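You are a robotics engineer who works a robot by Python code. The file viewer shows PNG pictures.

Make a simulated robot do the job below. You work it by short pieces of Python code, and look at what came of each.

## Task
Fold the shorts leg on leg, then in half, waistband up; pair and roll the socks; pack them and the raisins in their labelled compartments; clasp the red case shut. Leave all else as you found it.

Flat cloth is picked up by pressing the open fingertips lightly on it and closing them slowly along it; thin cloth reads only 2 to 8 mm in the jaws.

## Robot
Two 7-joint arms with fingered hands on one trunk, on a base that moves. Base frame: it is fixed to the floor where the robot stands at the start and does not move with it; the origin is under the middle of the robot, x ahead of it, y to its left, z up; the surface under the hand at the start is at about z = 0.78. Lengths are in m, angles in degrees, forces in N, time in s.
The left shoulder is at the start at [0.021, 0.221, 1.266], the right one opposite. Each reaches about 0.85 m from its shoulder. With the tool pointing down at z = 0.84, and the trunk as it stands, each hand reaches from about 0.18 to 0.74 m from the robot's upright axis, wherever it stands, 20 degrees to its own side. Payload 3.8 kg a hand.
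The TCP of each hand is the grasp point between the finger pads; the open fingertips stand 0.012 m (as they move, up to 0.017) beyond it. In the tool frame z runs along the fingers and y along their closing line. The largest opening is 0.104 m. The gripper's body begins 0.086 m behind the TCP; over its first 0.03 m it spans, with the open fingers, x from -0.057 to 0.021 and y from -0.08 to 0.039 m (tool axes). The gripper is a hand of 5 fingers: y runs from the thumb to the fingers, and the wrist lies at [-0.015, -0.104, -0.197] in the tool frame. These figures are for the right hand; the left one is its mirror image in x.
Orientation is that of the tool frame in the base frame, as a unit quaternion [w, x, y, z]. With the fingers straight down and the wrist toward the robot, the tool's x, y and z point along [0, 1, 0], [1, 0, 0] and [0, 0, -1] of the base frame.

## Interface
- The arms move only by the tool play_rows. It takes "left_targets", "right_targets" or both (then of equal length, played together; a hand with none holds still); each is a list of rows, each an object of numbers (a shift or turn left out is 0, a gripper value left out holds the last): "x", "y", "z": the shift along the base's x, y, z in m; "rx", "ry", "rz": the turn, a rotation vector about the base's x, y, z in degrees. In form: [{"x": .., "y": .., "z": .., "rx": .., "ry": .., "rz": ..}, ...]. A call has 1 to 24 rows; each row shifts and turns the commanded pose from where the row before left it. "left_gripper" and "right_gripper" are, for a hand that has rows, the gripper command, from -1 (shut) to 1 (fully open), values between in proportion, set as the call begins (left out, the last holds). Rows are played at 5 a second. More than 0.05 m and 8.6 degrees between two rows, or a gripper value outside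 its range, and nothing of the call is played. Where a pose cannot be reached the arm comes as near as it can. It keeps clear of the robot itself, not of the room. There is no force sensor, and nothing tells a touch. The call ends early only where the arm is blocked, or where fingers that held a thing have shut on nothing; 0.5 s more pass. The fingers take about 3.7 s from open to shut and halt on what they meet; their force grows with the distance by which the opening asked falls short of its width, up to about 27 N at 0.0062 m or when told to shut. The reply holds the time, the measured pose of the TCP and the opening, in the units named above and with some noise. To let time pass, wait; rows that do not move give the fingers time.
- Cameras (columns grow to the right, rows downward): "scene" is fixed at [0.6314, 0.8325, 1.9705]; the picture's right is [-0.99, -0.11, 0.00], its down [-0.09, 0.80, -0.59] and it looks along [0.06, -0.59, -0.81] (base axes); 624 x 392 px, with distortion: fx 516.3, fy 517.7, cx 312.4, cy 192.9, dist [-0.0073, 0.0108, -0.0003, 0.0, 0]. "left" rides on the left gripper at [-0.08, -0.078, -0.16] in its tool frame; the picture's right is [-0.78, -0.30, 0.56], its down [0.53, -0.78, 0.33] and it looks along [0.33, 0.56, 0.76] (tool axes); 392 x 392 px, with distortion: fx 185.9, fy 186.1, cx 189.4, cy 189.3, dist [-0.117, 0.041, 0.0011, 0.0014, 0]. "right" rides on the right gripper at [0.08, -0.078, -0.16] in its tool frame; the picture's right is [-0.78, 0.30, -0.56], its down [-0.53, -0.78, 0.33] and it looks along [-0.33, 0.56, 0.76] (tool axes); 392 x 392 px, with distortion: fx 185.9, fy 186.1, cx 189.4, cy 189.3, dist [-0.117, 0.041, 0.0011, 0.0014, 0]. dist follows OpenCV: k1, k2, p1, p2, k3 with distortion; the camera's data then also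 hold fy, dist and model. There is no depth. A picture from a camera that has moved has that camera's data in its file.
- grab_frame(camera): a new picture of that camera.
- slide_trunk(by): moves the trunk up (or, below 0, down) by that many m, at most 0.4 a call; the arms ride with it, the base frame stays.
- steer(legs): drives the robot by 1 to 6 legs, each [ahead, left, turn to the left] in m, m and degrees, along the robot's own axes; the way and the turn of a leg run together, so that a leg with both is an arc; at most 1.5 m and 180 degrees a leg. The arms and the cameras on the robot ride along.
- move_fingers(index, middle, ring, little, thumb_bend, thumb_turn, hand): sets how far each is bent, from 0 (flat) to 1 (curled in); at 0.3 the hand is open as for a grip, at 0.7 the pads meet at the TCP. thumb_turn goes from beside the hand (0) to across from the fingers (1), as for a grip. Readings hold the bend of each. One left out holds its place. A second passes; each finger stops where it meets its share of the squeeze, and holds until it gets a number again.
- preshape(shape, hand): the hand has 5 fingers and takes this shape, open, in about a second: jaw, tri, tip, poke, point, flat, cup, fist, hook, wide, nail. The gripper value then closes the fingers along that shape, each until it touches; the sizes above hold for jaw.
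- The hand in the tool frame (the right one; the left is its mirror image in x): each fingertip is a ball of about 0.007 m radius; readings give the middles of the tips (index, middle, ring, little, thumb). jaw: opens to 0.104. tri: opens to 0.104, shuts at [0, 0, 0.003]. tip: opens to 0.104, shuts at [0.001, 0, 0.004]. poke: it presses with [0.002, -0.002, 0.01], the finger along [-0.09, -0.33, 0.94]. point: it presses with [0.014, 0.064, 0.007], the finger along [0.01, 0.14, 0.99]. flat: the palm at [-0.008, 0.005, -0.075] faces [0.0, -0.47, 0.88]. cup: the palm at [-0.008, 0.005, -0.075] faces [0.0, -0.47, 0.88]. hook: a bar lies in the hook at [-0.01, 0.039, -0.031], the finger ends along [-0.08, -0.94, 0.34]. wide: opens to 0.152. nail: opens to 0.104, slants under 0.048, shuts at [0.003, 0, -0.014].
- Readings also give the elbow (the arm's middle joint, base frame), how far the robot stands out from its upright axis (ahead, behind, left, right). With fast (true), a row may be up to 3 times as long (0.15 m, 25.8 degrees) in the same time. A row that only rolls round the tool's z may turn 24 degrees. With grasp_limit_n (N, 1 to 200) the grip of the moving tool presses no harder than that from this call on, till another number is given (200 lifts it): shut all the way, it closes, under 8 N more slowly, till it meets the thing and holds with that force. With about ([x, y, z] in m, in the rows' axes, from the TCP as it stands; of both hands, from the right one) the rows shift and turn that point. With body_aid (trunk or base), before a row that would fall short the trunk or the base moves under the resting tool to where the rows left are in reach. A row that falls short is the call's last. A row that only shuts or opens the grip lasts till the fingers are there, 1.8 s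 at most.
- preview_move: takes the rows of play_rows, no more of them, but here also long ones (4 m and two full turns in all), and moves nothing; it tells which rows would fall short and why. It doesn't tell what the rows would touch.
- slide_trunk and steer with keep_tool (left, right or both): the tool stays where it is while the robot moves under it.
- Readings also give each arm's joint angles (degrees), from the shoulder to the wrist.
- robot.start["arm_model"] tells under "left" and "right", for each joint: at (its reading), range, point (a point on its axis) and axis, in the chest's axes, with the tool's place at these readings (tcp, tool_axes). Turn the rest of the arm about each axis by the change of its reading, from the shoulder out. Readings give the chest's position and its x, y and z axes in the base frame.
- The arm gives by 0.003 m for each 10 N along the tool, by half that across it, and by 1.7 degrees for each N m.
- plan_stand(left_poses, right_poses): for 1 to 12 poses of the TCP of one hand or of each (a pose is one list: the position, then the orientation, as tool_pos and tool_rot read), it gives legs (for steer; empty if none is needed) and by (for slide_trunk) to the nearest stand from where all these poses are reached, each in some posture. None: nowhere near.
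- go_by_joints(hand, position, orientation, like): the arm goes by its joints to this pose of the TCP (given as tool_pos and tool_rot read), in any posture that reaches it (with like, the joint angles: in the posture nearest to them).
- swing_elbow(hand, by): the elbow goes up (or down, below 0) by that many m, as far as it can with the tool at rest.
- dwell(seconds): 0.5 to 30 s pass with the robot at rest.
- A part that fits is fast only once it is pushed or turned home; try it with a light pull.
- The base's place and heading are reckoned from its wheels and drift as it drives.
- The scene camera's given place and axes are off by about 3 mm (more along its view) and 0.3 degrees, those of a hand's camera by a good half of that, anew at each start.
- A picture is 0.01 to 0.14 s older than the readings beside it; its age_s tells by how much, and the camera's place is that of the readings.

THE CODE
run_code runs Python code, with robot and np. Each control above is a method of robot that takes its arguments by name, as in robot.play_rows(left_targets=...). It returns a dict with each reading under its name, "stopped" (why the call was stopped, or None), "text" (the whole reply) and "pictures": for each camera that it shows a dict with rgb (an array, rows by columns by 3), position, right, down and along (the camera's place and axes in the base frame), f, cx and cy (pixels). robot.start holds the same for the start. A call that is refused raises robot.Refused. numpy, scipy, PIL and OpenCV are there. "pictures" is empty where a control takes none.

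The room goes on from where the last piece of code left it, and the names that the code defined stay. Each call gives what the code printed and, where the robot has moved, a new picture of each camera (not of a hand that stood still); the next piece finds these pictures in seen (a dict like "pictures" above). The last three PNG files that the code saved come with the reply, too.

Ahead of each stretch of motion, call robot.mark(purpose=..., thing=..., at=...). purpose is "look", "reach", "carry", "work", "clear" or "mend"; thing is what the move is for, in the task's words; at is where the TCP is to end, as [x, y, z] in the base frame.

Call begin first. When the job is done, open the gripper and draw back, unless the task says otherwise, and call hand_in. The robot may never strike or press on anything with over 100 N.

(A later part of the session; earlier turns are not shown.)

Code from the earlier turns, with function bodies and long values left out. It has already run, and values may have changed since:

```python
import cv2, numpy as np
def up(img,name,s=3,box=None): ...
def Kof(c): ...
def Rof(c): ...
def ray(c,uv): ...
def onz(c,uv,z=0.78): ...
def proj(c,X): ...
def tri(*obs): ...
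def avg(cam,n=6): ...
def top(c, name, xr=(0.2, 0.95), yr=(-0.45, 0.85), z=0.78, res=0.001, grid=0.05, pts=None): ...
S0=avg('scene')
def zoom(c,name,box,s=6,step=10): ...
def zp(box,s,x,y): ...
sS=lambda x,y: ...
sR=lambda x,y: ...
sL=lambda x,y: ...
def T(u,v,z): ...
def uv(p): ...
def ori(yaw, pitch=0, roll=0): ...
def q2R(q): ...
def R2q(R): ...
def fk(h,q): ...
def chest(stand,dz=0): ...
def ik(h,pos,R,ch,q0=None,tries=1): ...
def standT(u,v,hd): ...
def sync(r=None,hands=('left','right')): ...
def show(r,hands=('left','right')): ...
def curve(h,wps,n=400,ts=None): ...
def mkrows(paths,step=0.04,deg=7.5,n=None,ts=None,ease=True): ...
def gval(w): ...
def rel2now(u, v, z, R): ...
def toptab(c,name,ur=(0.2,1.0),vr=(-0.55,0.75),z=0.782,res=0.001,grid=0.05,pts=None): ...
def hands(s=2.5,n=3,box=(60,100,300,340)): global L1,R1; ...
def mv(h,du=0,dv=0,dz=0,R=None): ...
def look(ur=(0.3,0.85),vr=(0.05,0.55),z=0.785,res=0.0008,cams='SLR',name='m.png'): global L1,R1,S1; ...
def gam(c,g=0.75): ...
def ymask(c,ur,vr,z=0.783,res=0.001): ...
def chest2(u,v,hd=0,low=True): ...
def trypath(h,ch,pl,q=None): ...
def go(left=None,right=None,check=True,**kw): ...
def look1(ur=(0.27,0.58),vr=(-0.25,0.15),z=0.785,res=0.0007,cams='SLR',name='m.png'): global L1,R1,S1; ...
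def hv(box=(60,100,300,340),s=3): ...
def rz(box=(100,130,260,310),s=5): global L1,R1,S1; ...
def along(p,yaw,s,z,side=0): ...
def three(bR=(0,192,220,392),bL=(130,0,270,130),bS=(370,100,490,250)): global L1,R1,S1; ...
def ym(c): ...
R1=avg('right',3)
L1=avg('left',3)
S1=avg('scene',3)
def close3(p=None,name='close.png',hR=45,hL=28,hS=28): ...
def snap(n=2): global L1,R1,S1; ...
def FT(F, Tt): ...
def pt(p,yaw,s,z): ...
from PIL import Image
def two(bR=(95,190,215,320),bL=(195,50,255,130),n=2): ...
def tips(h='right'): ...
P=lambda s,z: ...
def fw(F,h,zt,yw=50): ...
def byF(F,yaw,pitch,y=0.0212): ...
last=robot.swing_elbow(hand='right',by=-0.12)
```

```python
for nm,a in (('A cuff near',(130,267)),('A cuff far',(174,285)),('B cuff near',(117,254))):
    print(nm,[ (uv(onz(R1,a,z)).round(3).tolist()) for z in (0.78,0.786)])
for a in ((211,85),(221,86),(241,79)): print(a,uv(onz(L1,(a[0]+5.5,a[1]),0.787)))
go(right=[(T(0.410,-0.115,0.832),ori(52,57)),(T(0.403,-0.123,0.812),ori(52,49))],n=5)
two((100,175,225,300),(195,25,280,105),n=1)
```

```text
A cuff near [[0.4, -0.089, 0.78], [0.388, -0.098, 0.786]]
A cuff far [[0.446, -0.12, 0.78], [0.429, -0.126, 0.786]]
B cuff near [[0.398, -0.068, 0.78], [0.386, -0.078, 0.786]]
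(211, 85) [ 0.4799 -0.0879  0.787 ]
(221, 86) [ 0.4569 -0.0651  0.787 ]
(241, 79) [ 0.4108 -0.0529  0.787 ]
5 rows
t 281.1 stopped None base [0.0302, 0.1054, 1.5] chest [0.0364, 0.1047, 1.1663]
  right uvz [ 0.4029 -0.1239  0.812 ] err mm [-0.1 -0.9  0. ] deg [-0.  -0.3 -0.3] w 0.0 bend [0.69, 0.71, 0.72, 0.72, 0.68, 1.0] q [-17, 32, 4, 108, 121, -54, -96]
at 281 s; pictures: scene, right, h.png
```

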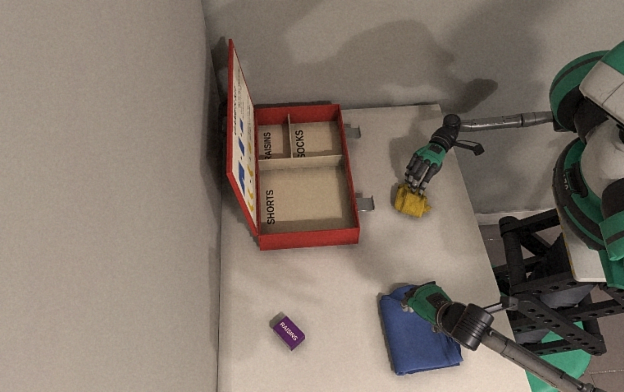

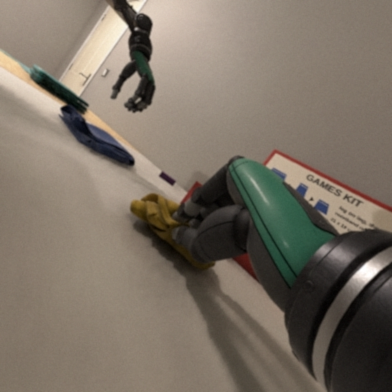

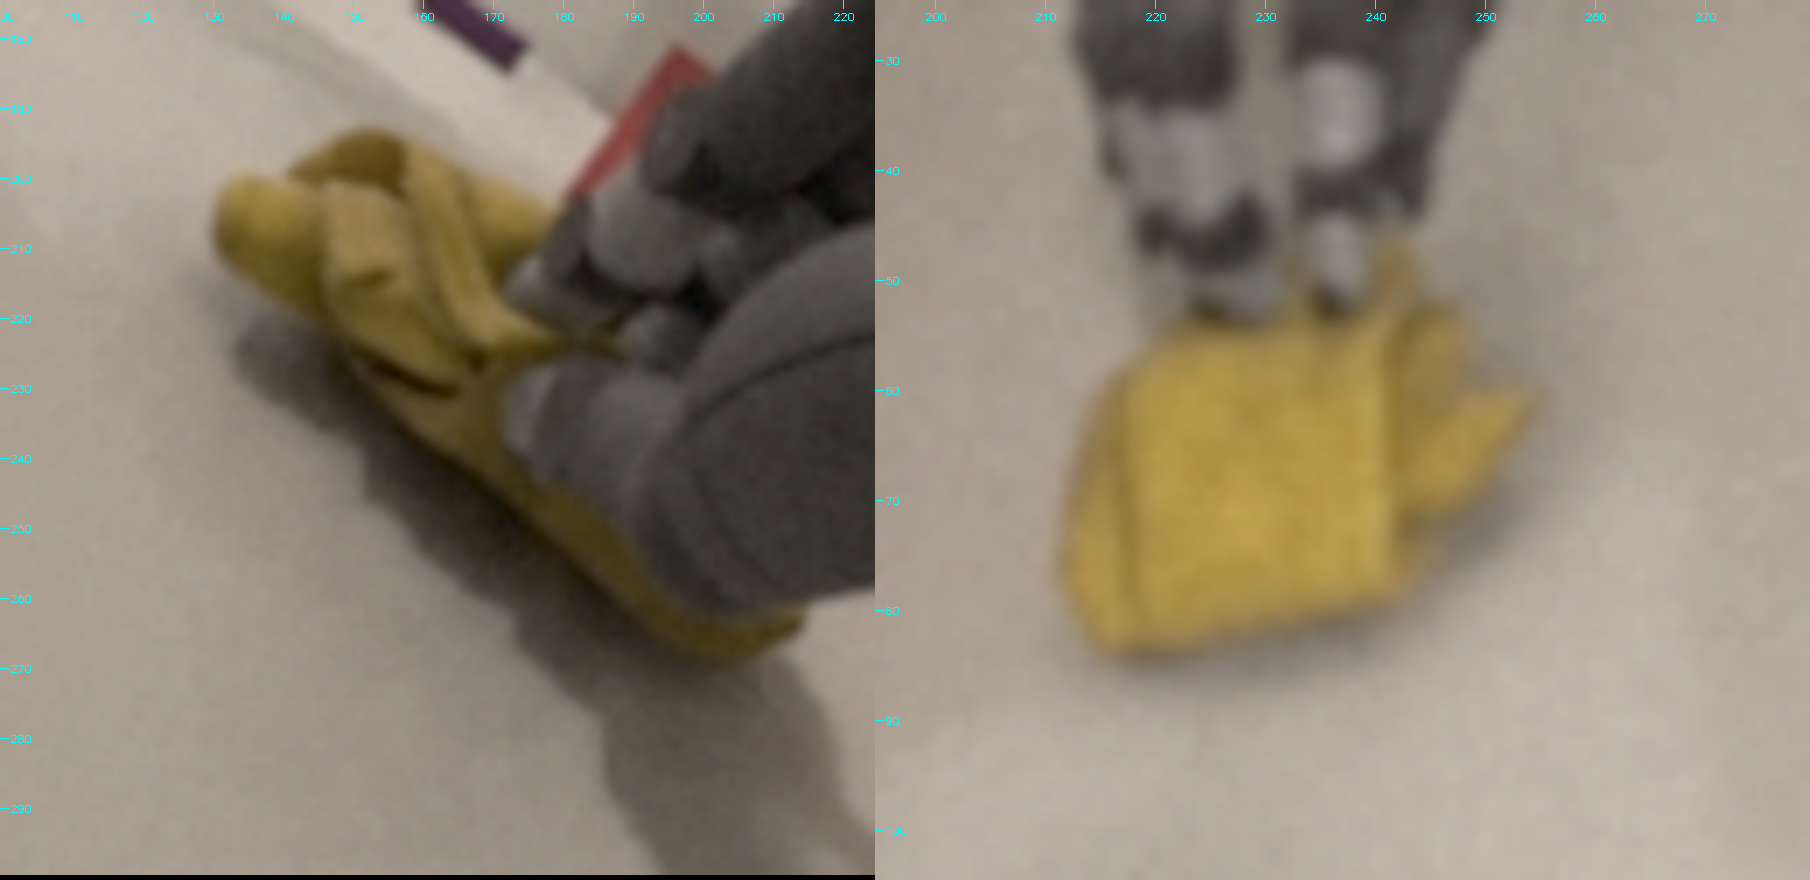

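```python
robot.mark(purpose='clear',thing='socks',at=T(0.405,-0.12,0.86).tolist())
go(right=[(T(0.402,-0.124,0.811),ori(52,42)),(T(0.394,-0.134,0.812),ori(52,32)),(T(0.385,-0.146,0.822),ori(52,25))],rw=0.028,n=8,ts=[3.5,6,8],ease=False,quiet=True)
go(right=[(T(0.395,-0.135,0.855),ori(52,10))],n=3)
two((90,165,225,320),(195,25,280,105),n=1)
```

```text
3 rows
t 284.3 stopped None base [0.0302, 0.1054, 1.5] chest [0.0367, 0.1048, 1.166]
  right uvz [ 0.3951 -0.1362  0.8555] err mm [ 0.1 -1.2  0.5] deg [-0.2 -0.1 -0.2] w 0.028 bend [0.6, 0.59, 0.6, 0.59, 0.6, 1.0] q [-1, 68, -10, 130, 83, -48, -30]
at 284 s; pictures: scene, right, h.png
```

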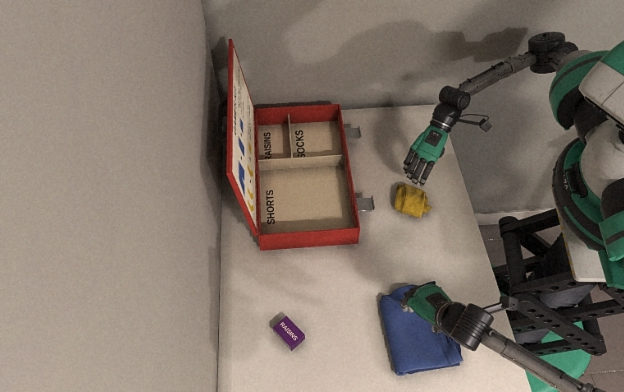

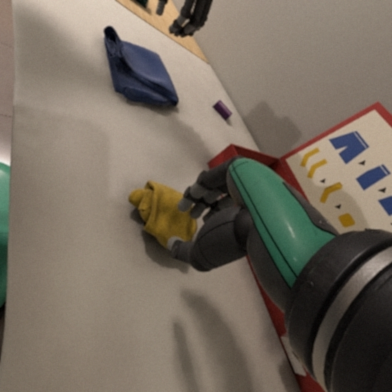

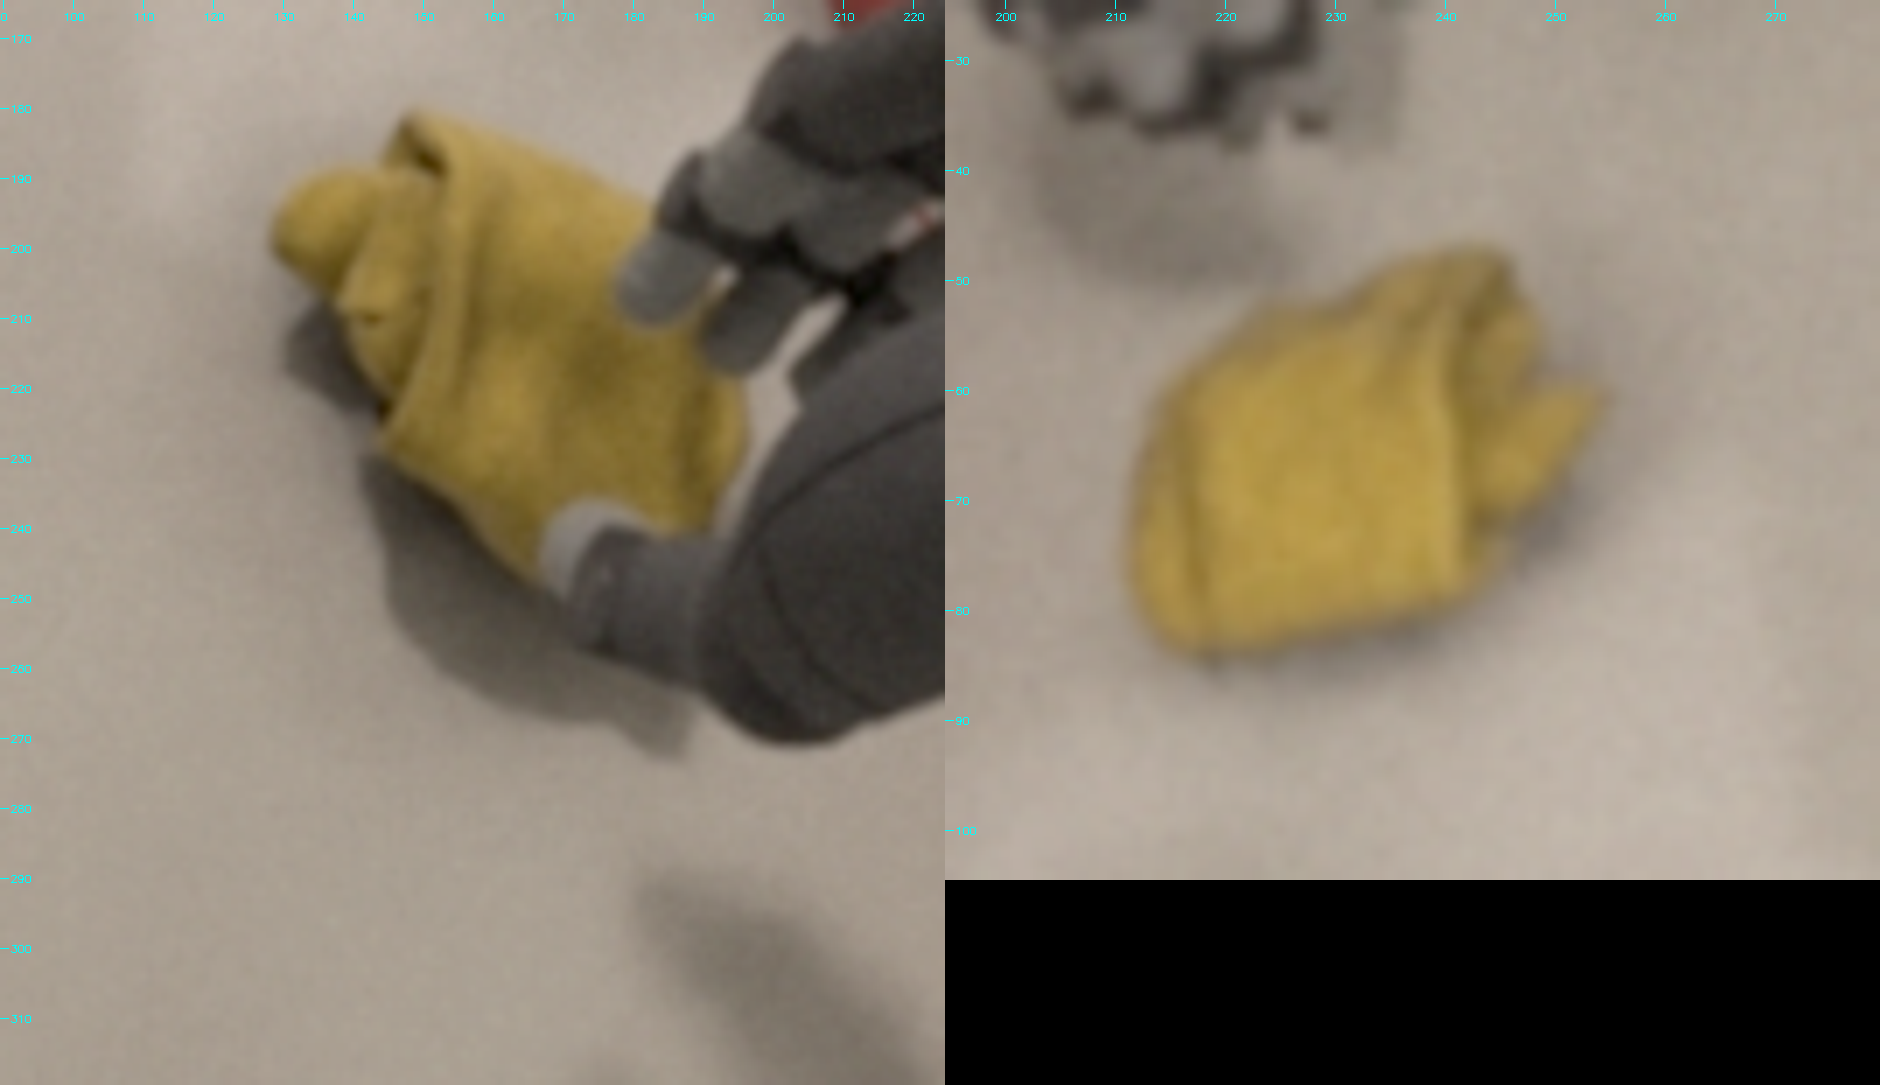

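```python
snap(4)
ims=[toptab(gam(c),None,(0.34,0.52),(-0.19,-0.01),z,0.0003,0.02) for c,z in ((S1,0.80),(L1,0.80),(R1,0.797))]
Image.fromarray(np.hstack(ims)).save('m.png')
toptab(gam(S0),'m0.png',(0.25,0.62),(-0.5,0.15),0.782,0.0007,0.05)
Image.fromarray(cv2.resize(gam(L1,0.8)['rgb'],None,fx=2.5,fy=2.5,interpolation=cv2.INTER_CUBIC)).save('l.png')
```

```text
at 284 s; pictures: m.png, m0.png, l.png
```

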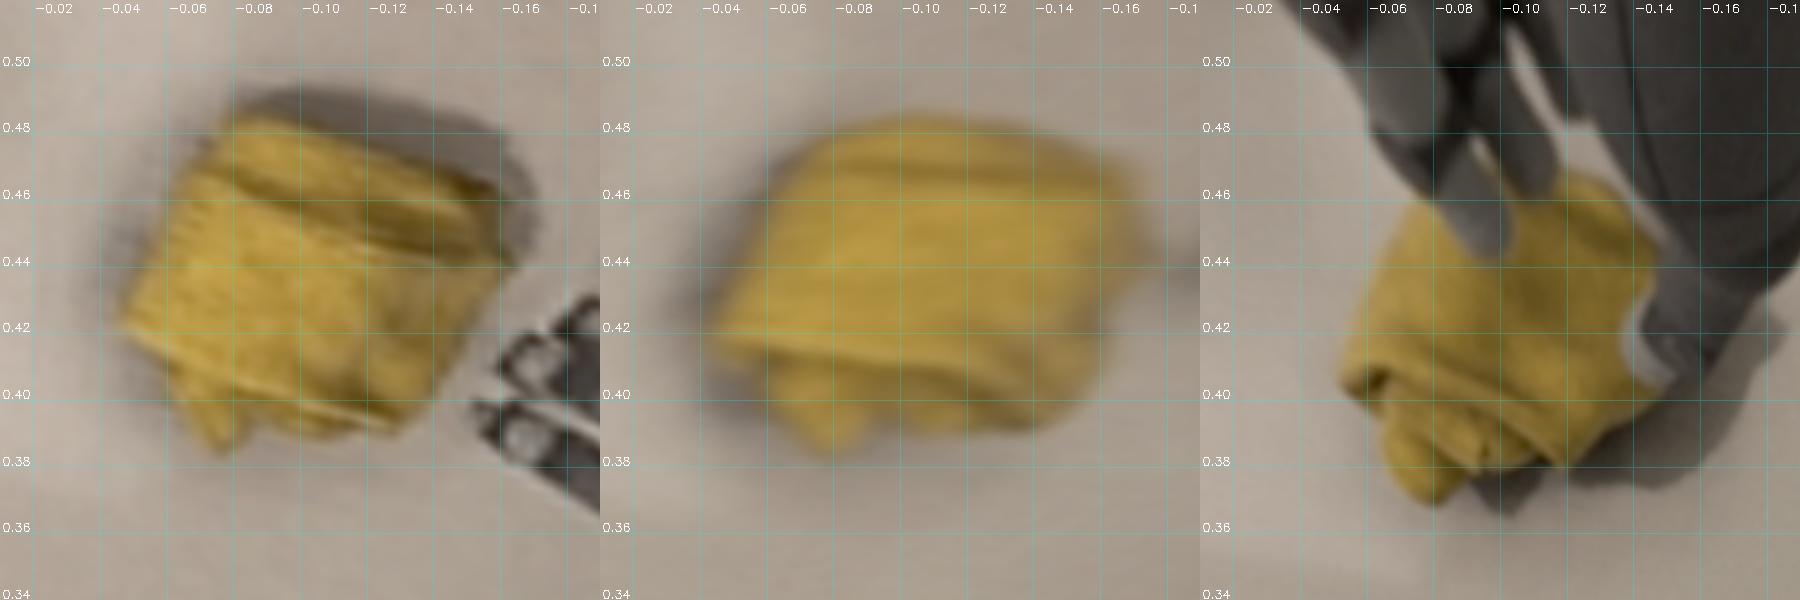

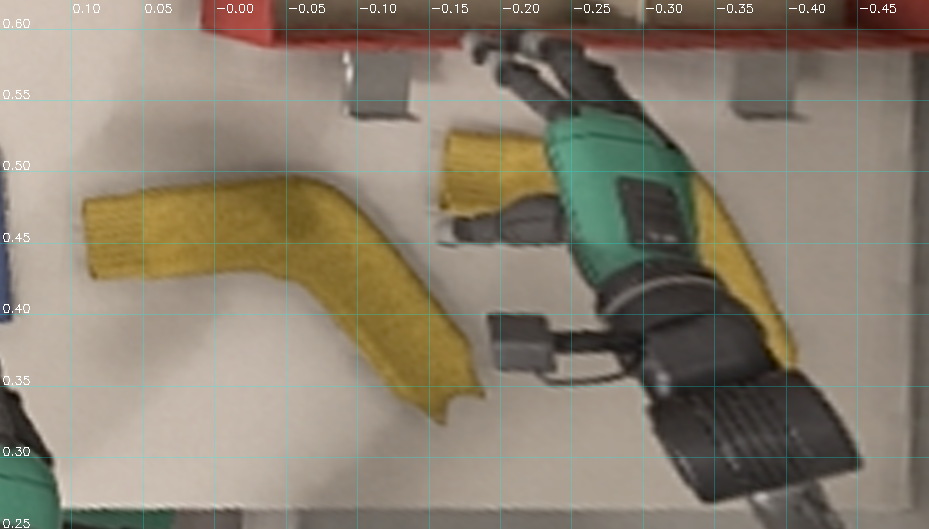

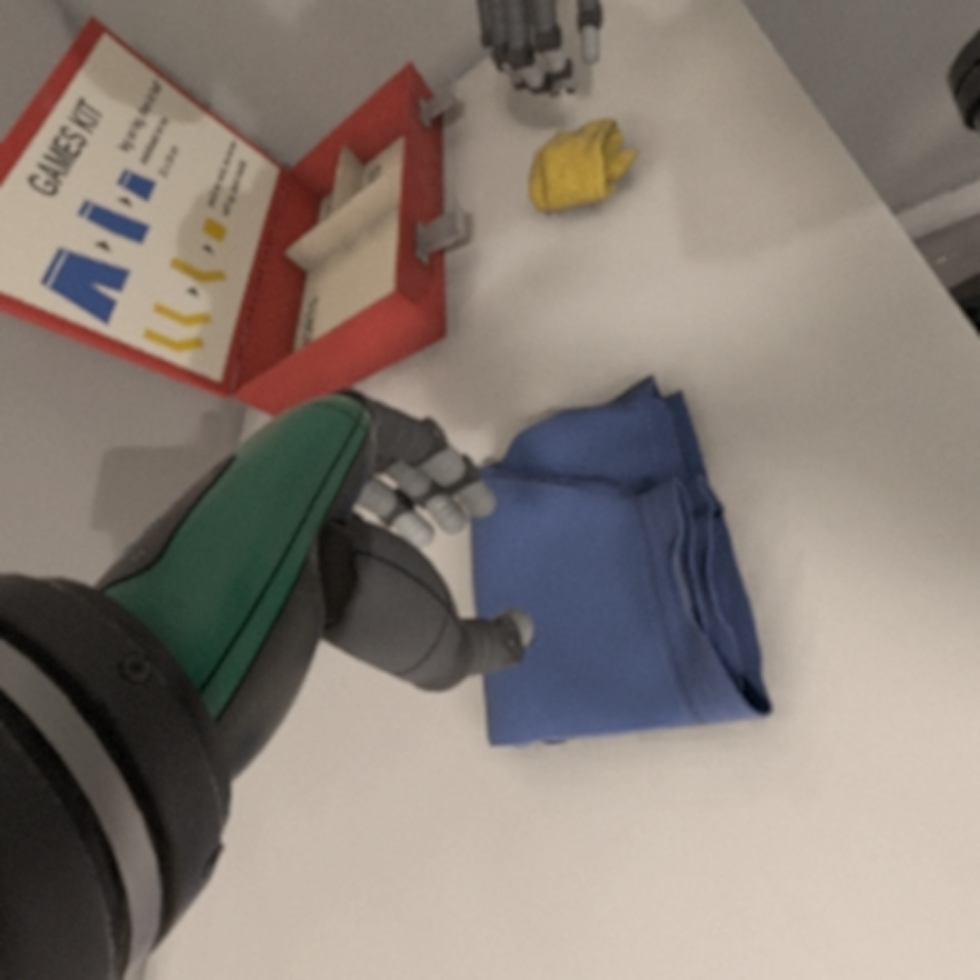

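```python
c=(0.419,-0.099)
robot.mark(purpose='reach',thing='socks',at=T(*c,0.792).tolist())
go(right=[(T(0.412,-0.112,0.850),ori(62,2)),(T(*c,0.828),ori(65,-2)),(T(*c,0.7922),ori(65,-2))],rw=0.094,n=14,ts=[6,10.5,14],ease=False)
for q in tips(): print(uv(q))
two((90,150,225,340),(190,25,275,115),n=1)
```

```text
14 rows
t 287.6 stopped None base [0.0302, 0.1054, 1.6] chest [0.0364, 0.1047, 1.166]
  right uvz [ 0.4186 -0.0998  0.7921] err mm [-0.4 -0.8 -0.1] deg [ 0.1 -0.4 -0. ] w 0.0922 bend [0.34, 0.34, 0.34, 0.35, 0.35, 0.98] q [24, 50, -35, 116, 70, -66, -36]
[ 0.436  -0.0484  0.7863]
[ 0.4511 -0.0556  0.7866]
[ 0.467  -0.0627  0.7907]
[ 0.4791 -0.0697  0.8072]
[ 0.3952 -0.1502  0.7909]
at 288 s; pictures: scene, right, h.png
```

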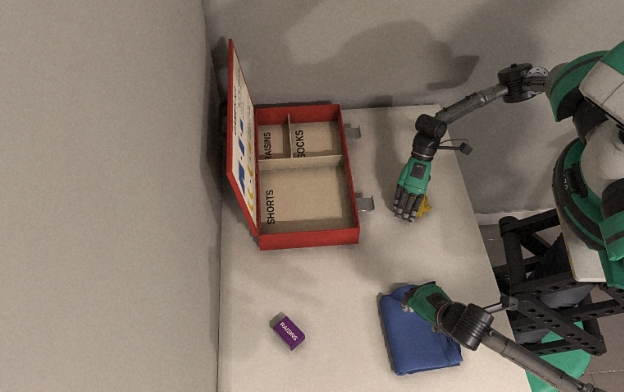

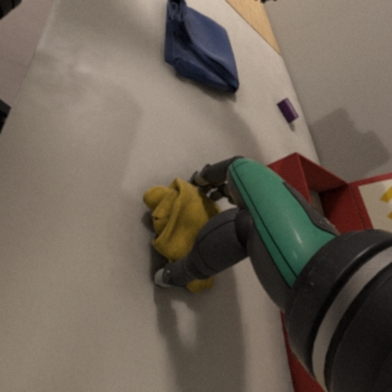

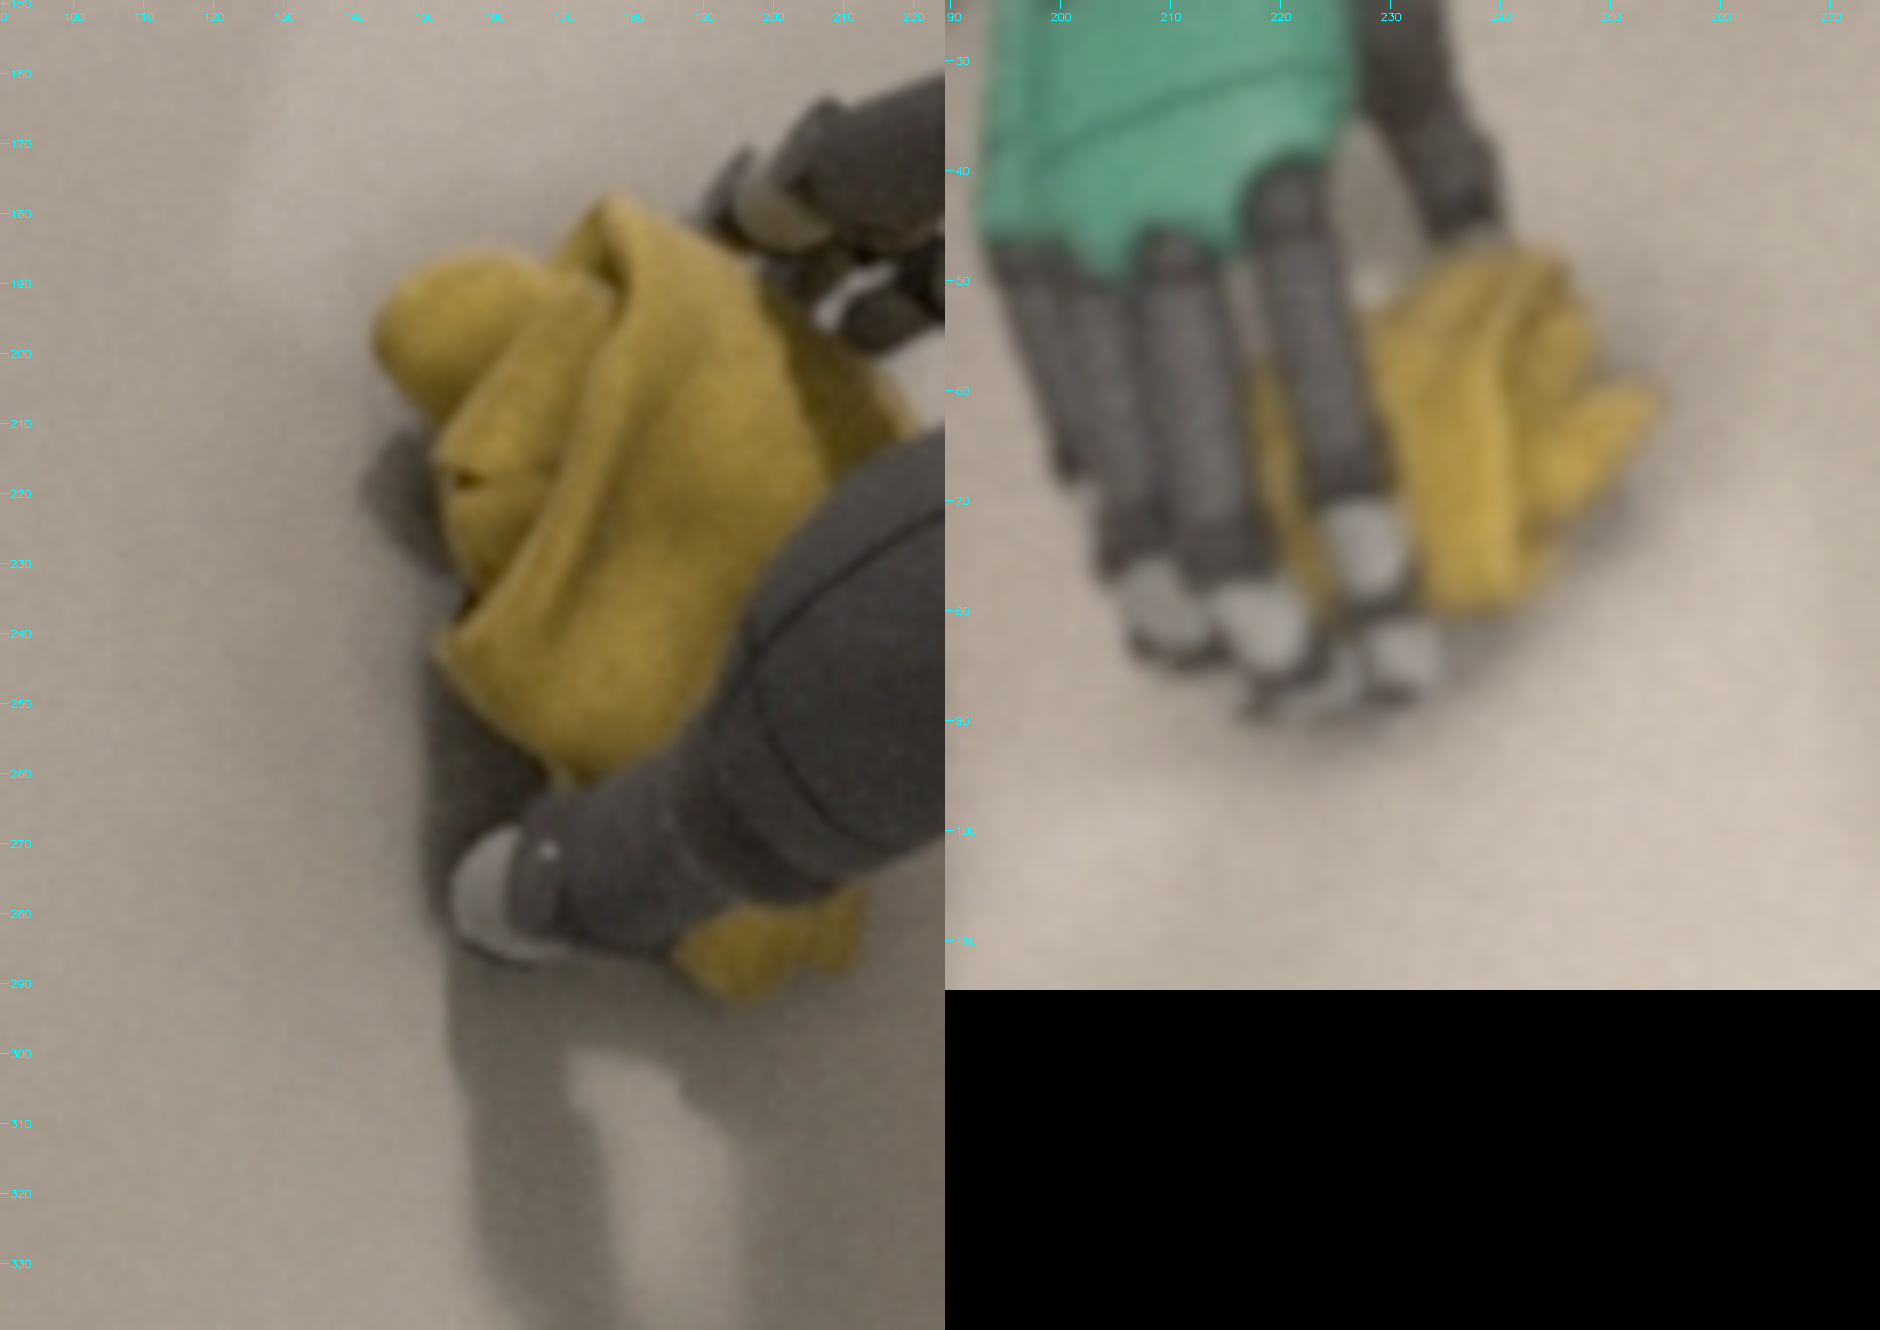

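```python
P=lambda s,z:pt(c,65,s,z)
W=[FT(P(0.046,0.7863),P(-0.046,0.802)),FT(P(0.024,0.7863),P(-0.024,0.799))]
print([w[1:] for w in W])
robot.mark(purpose='carry',thing='socks',at=T(0.68,-0.34,0.80).tolist())
go(right=[w[0] for w in W]+[W[-1][0]],rw=0.035,n=11,ts=[2.6,10,11],ease=False)
for q in tips(): print(uv(q))
two((100,160,225,320),(190,25,275,115),n=1)
```

```text
[(np.float64(0.07883000589306745), np.float64(65.0), np.float64(-9.1)), (np.float64(0.03515168677900082), np.float64(65.0), np.float64(-13.6))]
11 rows
t 289.9 stopped None base [0.0302, 0.1054, 1.5] chest [0.0366, 0.1048, 1.166]
  right uvz [ 0.4198 -0.0993  0.797 ] err mm [ 0.4 -1.1  0.9] deg [ 0.  -0.4  0.2] w 0.0235 bend [0.61, 0.61, 0.65, 0.66, 0.61, 1.0] q [33, 45, -42, 116, 61, -79, -27]
[ 0.4221 -0.0805  0.7888]
[ 0.4366 -0.0882  0.7889]
[ 0.4513 -0.0991  0.7936]
[ 0.4667 -0.1011  0.8057]
[ 0.4113 -0.1165  0.799 ]
at 290 s; pictures: scene, right, h.png
```

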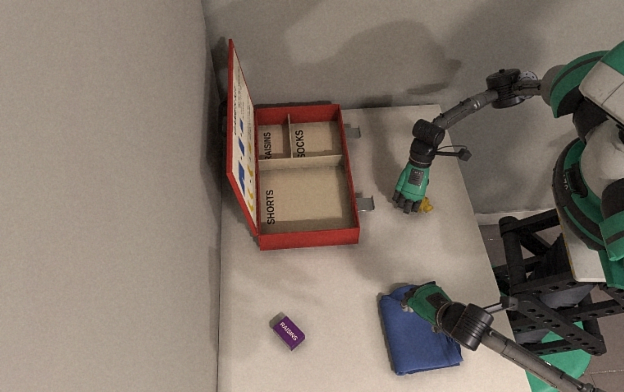

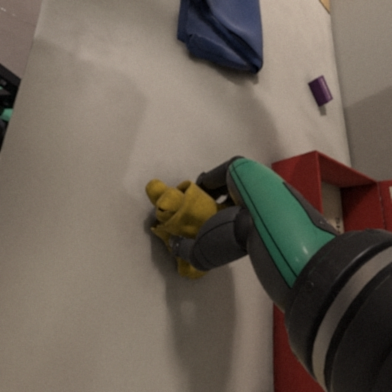

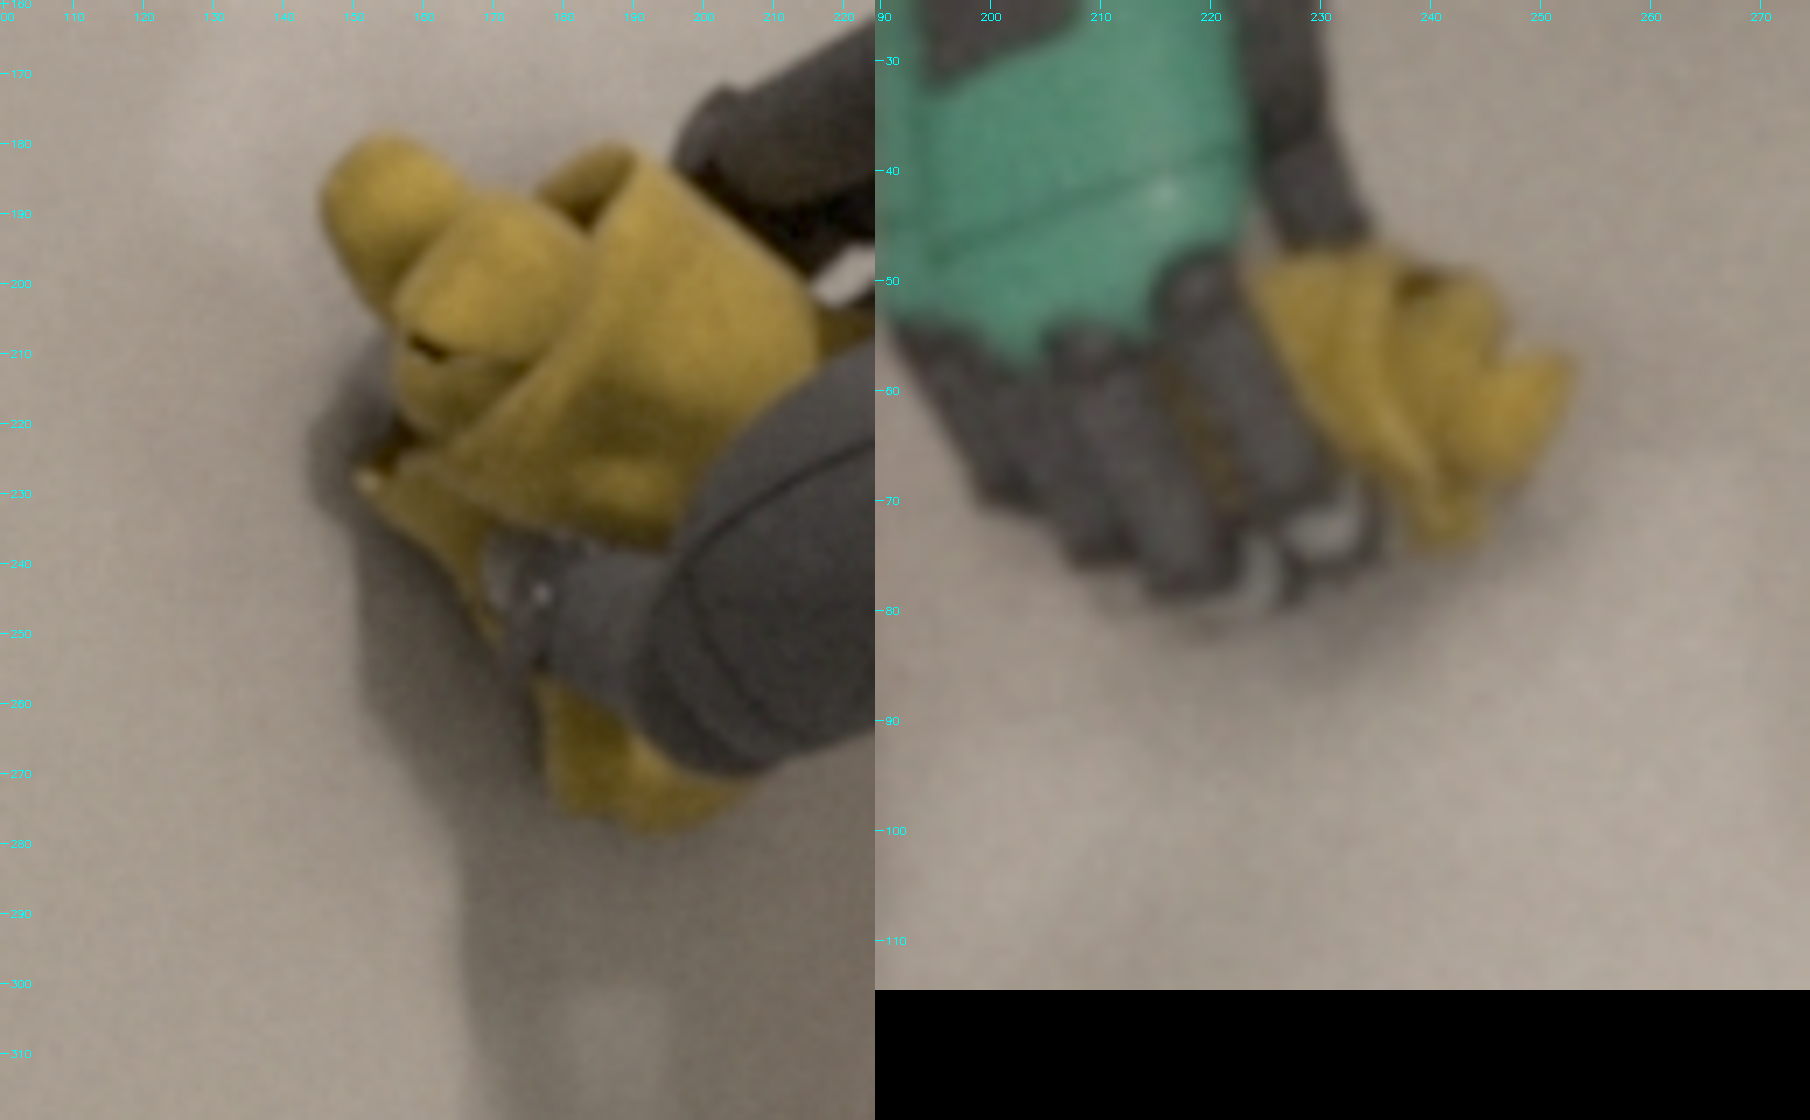

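```python
path=[(T(0.425,-0.105,0.86),ori(55,-10)),(T(0.50,-0.19,0.915),ori(15,-5)),(T(0.63,-0.305,0.915),ori(-28,-3)),(T(0.658,-0.328,0.89),ori(-35,-4))]
go(right=path,prev=True)
go(right=[(T(0.422,-0.101,0.84),ori(60,-12))],n=3)
two((100,160,225,320),(190,15,275,95),n=1)
```

```text
15 rows: every row is in reach
right fingertips at the last pose, as now bent (base frame): [[0.728, -0.2, 0.885], [0.72, -0.215, 0.885], [0.71, -0.229, 0.889], [0.706, -0.243, 0.902], [0.691, -0.19, 0.89]]
3 rows
t 290.9 stopped None base [0.0302, 0.1054, 1.6] chest [0.0365, 0.1047, 1.166]
  right uvz [ 0.4222 -0.1023  0.8406] err mm [ 0.2 -1.3  0.6] deg [-0.2 -0.4 -0.1] w 0.0235 bend [0.61, 0.61, 0.65, 0.66, 0.61, 1.0] q [34, 47, -38, 120, 64, -82, -20]
at 291 s; pictures: scene, right, h.png
```

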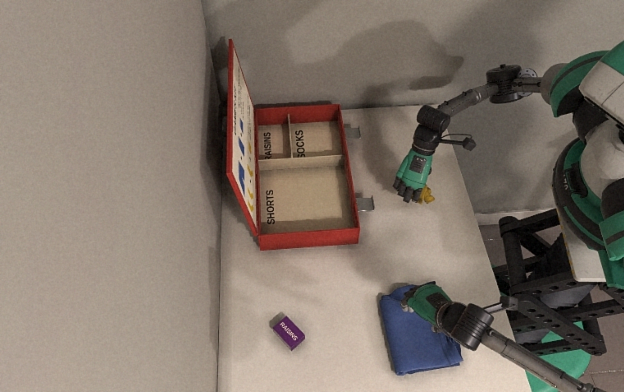

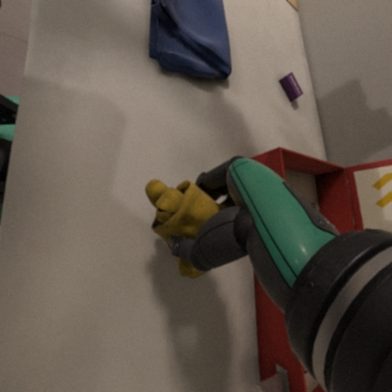

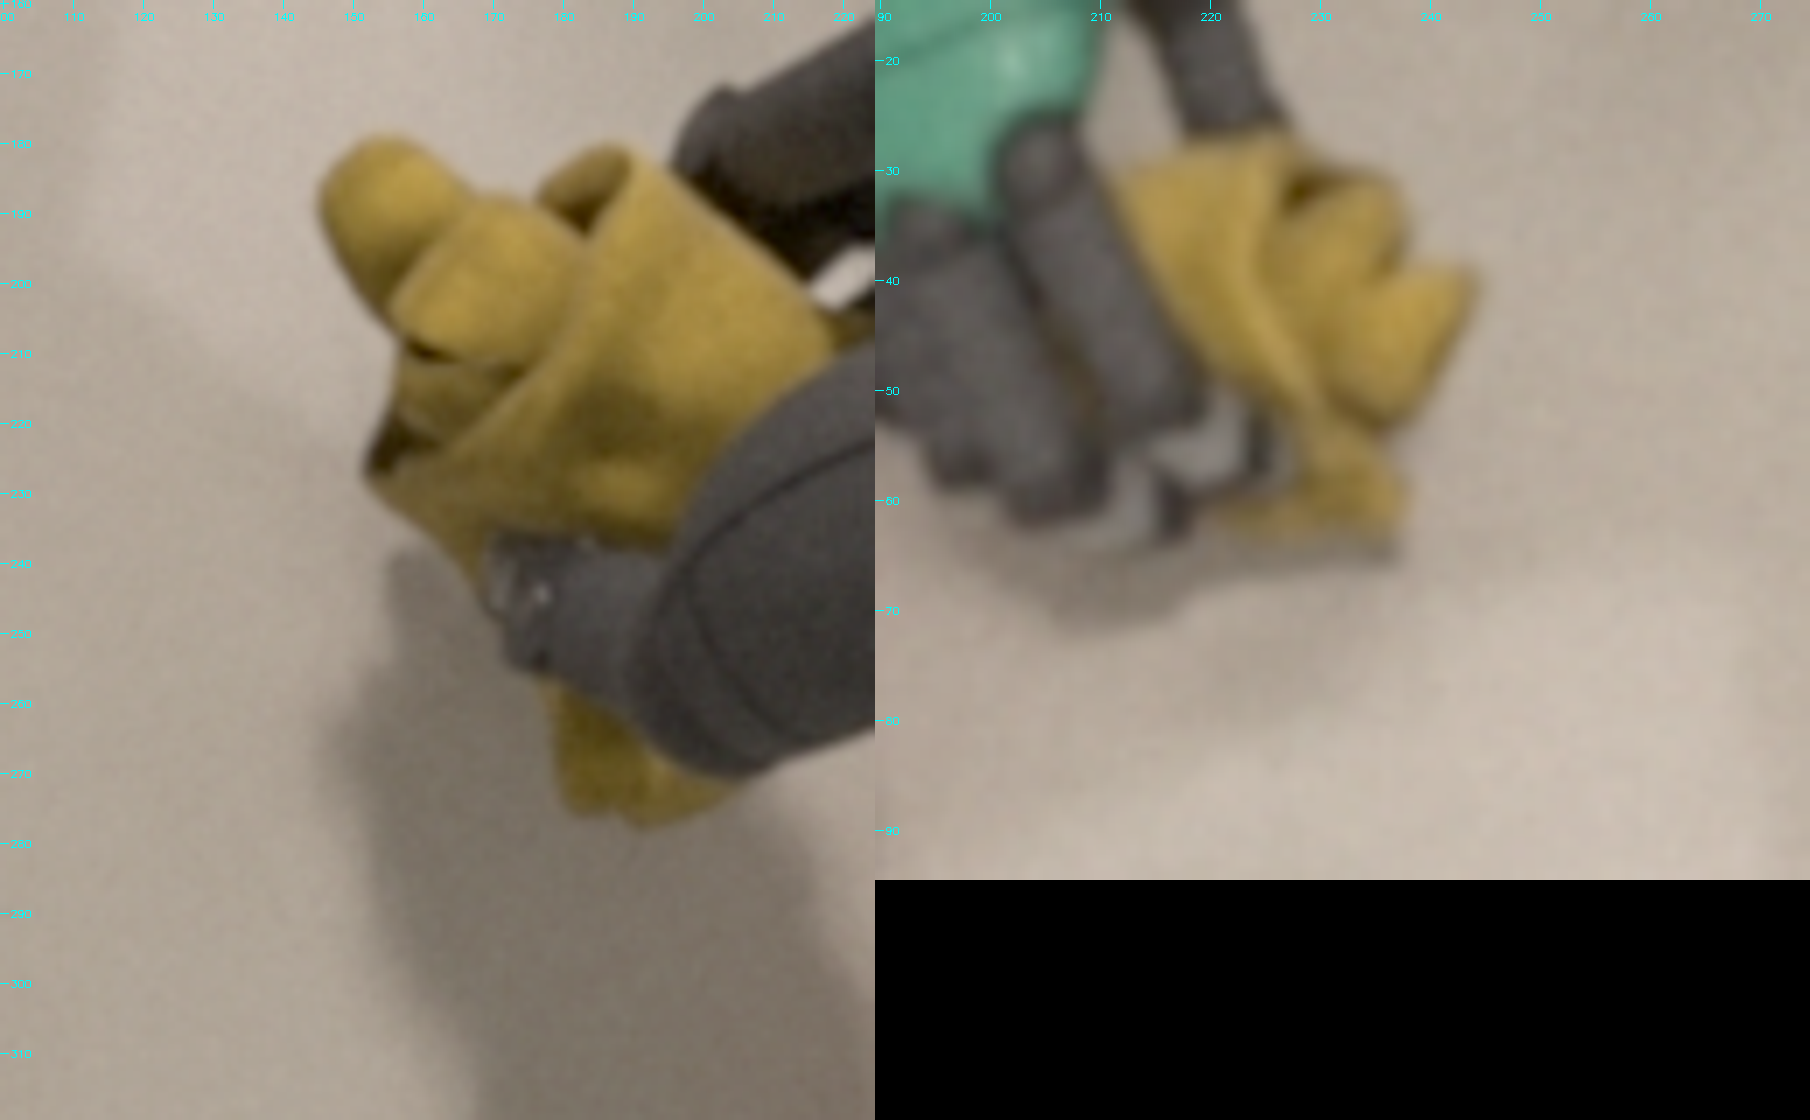

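```python
path=[(T(0.44,-0.125,0.885),ori(48,-9)),(T(0.52,-0.21,0.915),ori(10,-5)),(T(0.62,-0.30,0.905),ori(-26,-4)),(T(0.650,-0.324,0.875),ori(-35,-5))]
go(right=path)
print(uv(np.array(last['right_elbow'])))
snap(2)
Image.fromarray(cv2.resize(gam(R1,0.7)['rgb'],None,fx=2.5,fy=2.5,interpolation=cv2.INTER_CUBIC)).save('r.png')
zoom(gam(S1,0.7),'s.png',(250,70,400,200),7)
```

```text
14 rows
t 294.6 stopped None base [0.0302, 0.1054, 1.5] chest [0.0363, 0.1047, 1.166]
  right uvz [ 0.6495 -0.3248  0.8755] err mm [-0.5 -0.8  0.5] deg [-0.4  0.3  0.2] w 0.0235 bend [0.61, 0.61, 0.65, 0.66, 0.61, 1.0] q [58, 30, -32, 70, 24, -81, 39]
[ 0.2488 -0.2979  1.015 ]
at 295 s; pictures: scene, right, r.png, s.png
```

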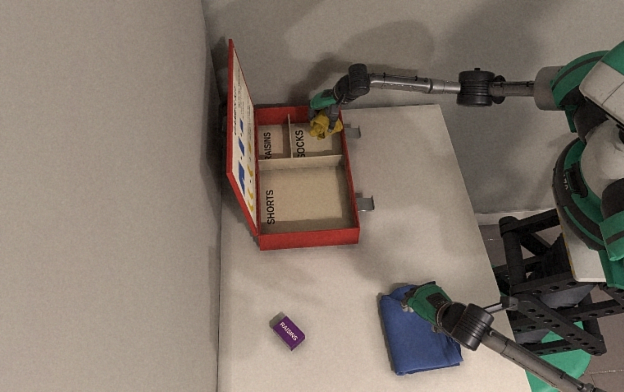

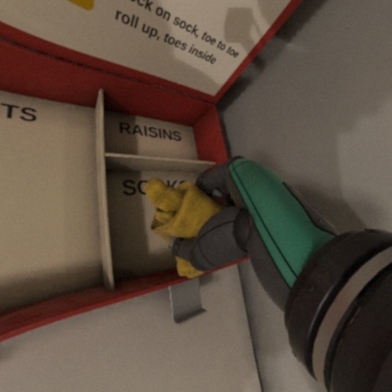

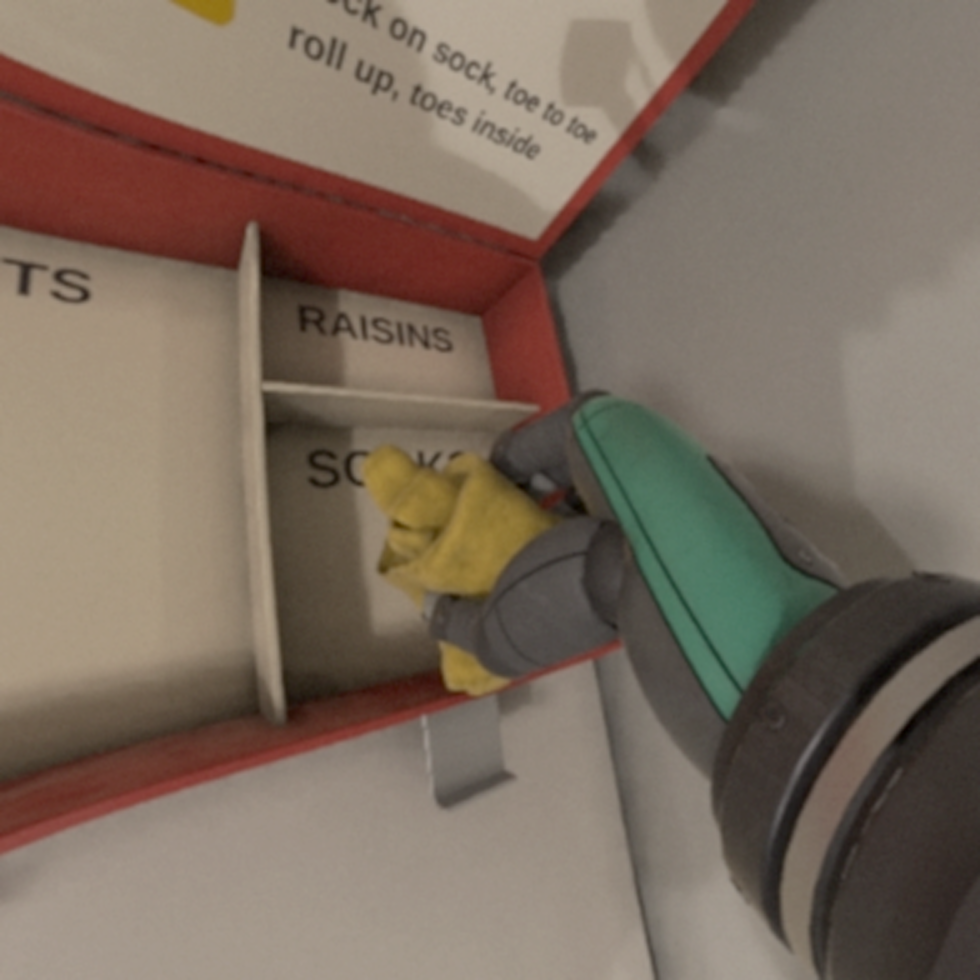

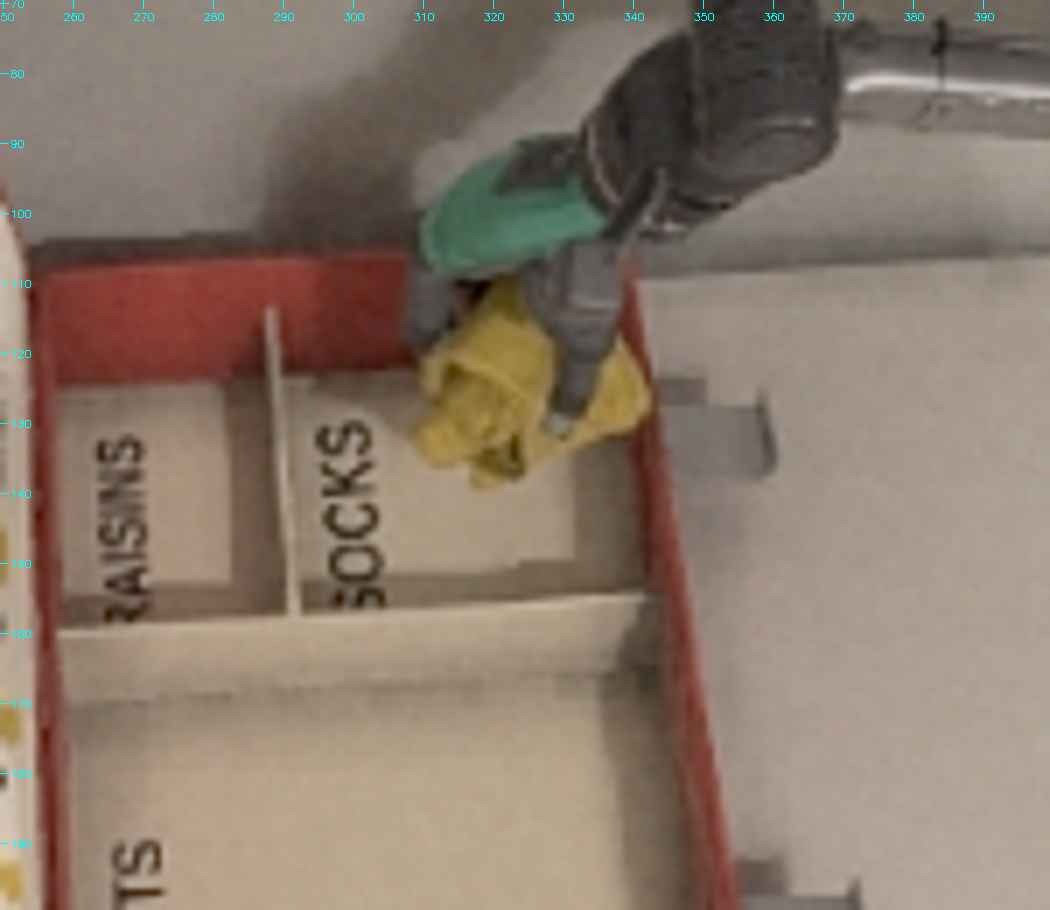

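```python
RC1=R1
a=toptab(gam(R1),None,(0.5,0.9),(-0.5,-0.1),0.785,0.0006,0.02)
b=toptab(gam(R1),None,(0.5,0.9),(-0.5,-0.1),0.850,0.0006,0.02)
Image.fromarray(np.hstack([a,b])).save('m.png')
def both(a,b,cA=None,cB=None):
    X,e=tri((cA or R1,a),(cB or S1,b)); return uv(X).round(4),e
print('divider front top',both((112,289),(341,155)))
print('divider back top',both((101,90),(257,160)))
print('cross div left',both((105.5,154),(291.5,157)))
print('cross div right',both((215,163),(288,113.5)))
print('back right top',both((215,103),(255,108)))
print('roll far corner',both((185,277),(342,127)))
print('clasp tip L',both((178,322),(360,137)))
print('clasp tip R',both((205,310),(359,125.5)))
for q in tips(): print(uv(q),proj(S1,q).round(1))
```

```text
divider front top (array([ 0.6065, -0.2519,  0.8399]), [0.008, 0.008])
divider back top (array([ 0.852 , -0.2631,  0.8167]), [0.0071, 0.0071])
cross div left (array([ 0.7515, -0.2637,  0.8221]), [0.0059, 0.0059])
cross div right (array([ 0.7551, -0.4589,  0.8025]), [0.0038, 0.0038])
back right top (array([ 0.8556, -0.4498,  0.8438]), [0.0038, 0.0038])
roll far corner (array([ 0.6078, -0.298 ,  0.9042]), [0.0011, 0.0011])
clasp tip L (array([ 0.5488, -0.3138,  0.8423]), [0.003, 0.003])
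clasp tip R (array([ 0.55  , -0.3472,  0.8521]), [0.0003, 0.0003])
[ 0.6684 -0.331   0.87  ] [[319.7 128. ]]
[ 0.6583 -0.3443  0.8697] [[322.7 124.5]]
[ 0.6445 -0.3561  0.8741] [[327.  120.2]]
[ 0.6384 -0.3698  0.8868] [[328.7 113.6]]
[ 0.6339 -0.3134  0.8747] [[332.2 130.6]]
at 295 s; pictures: m.png
```

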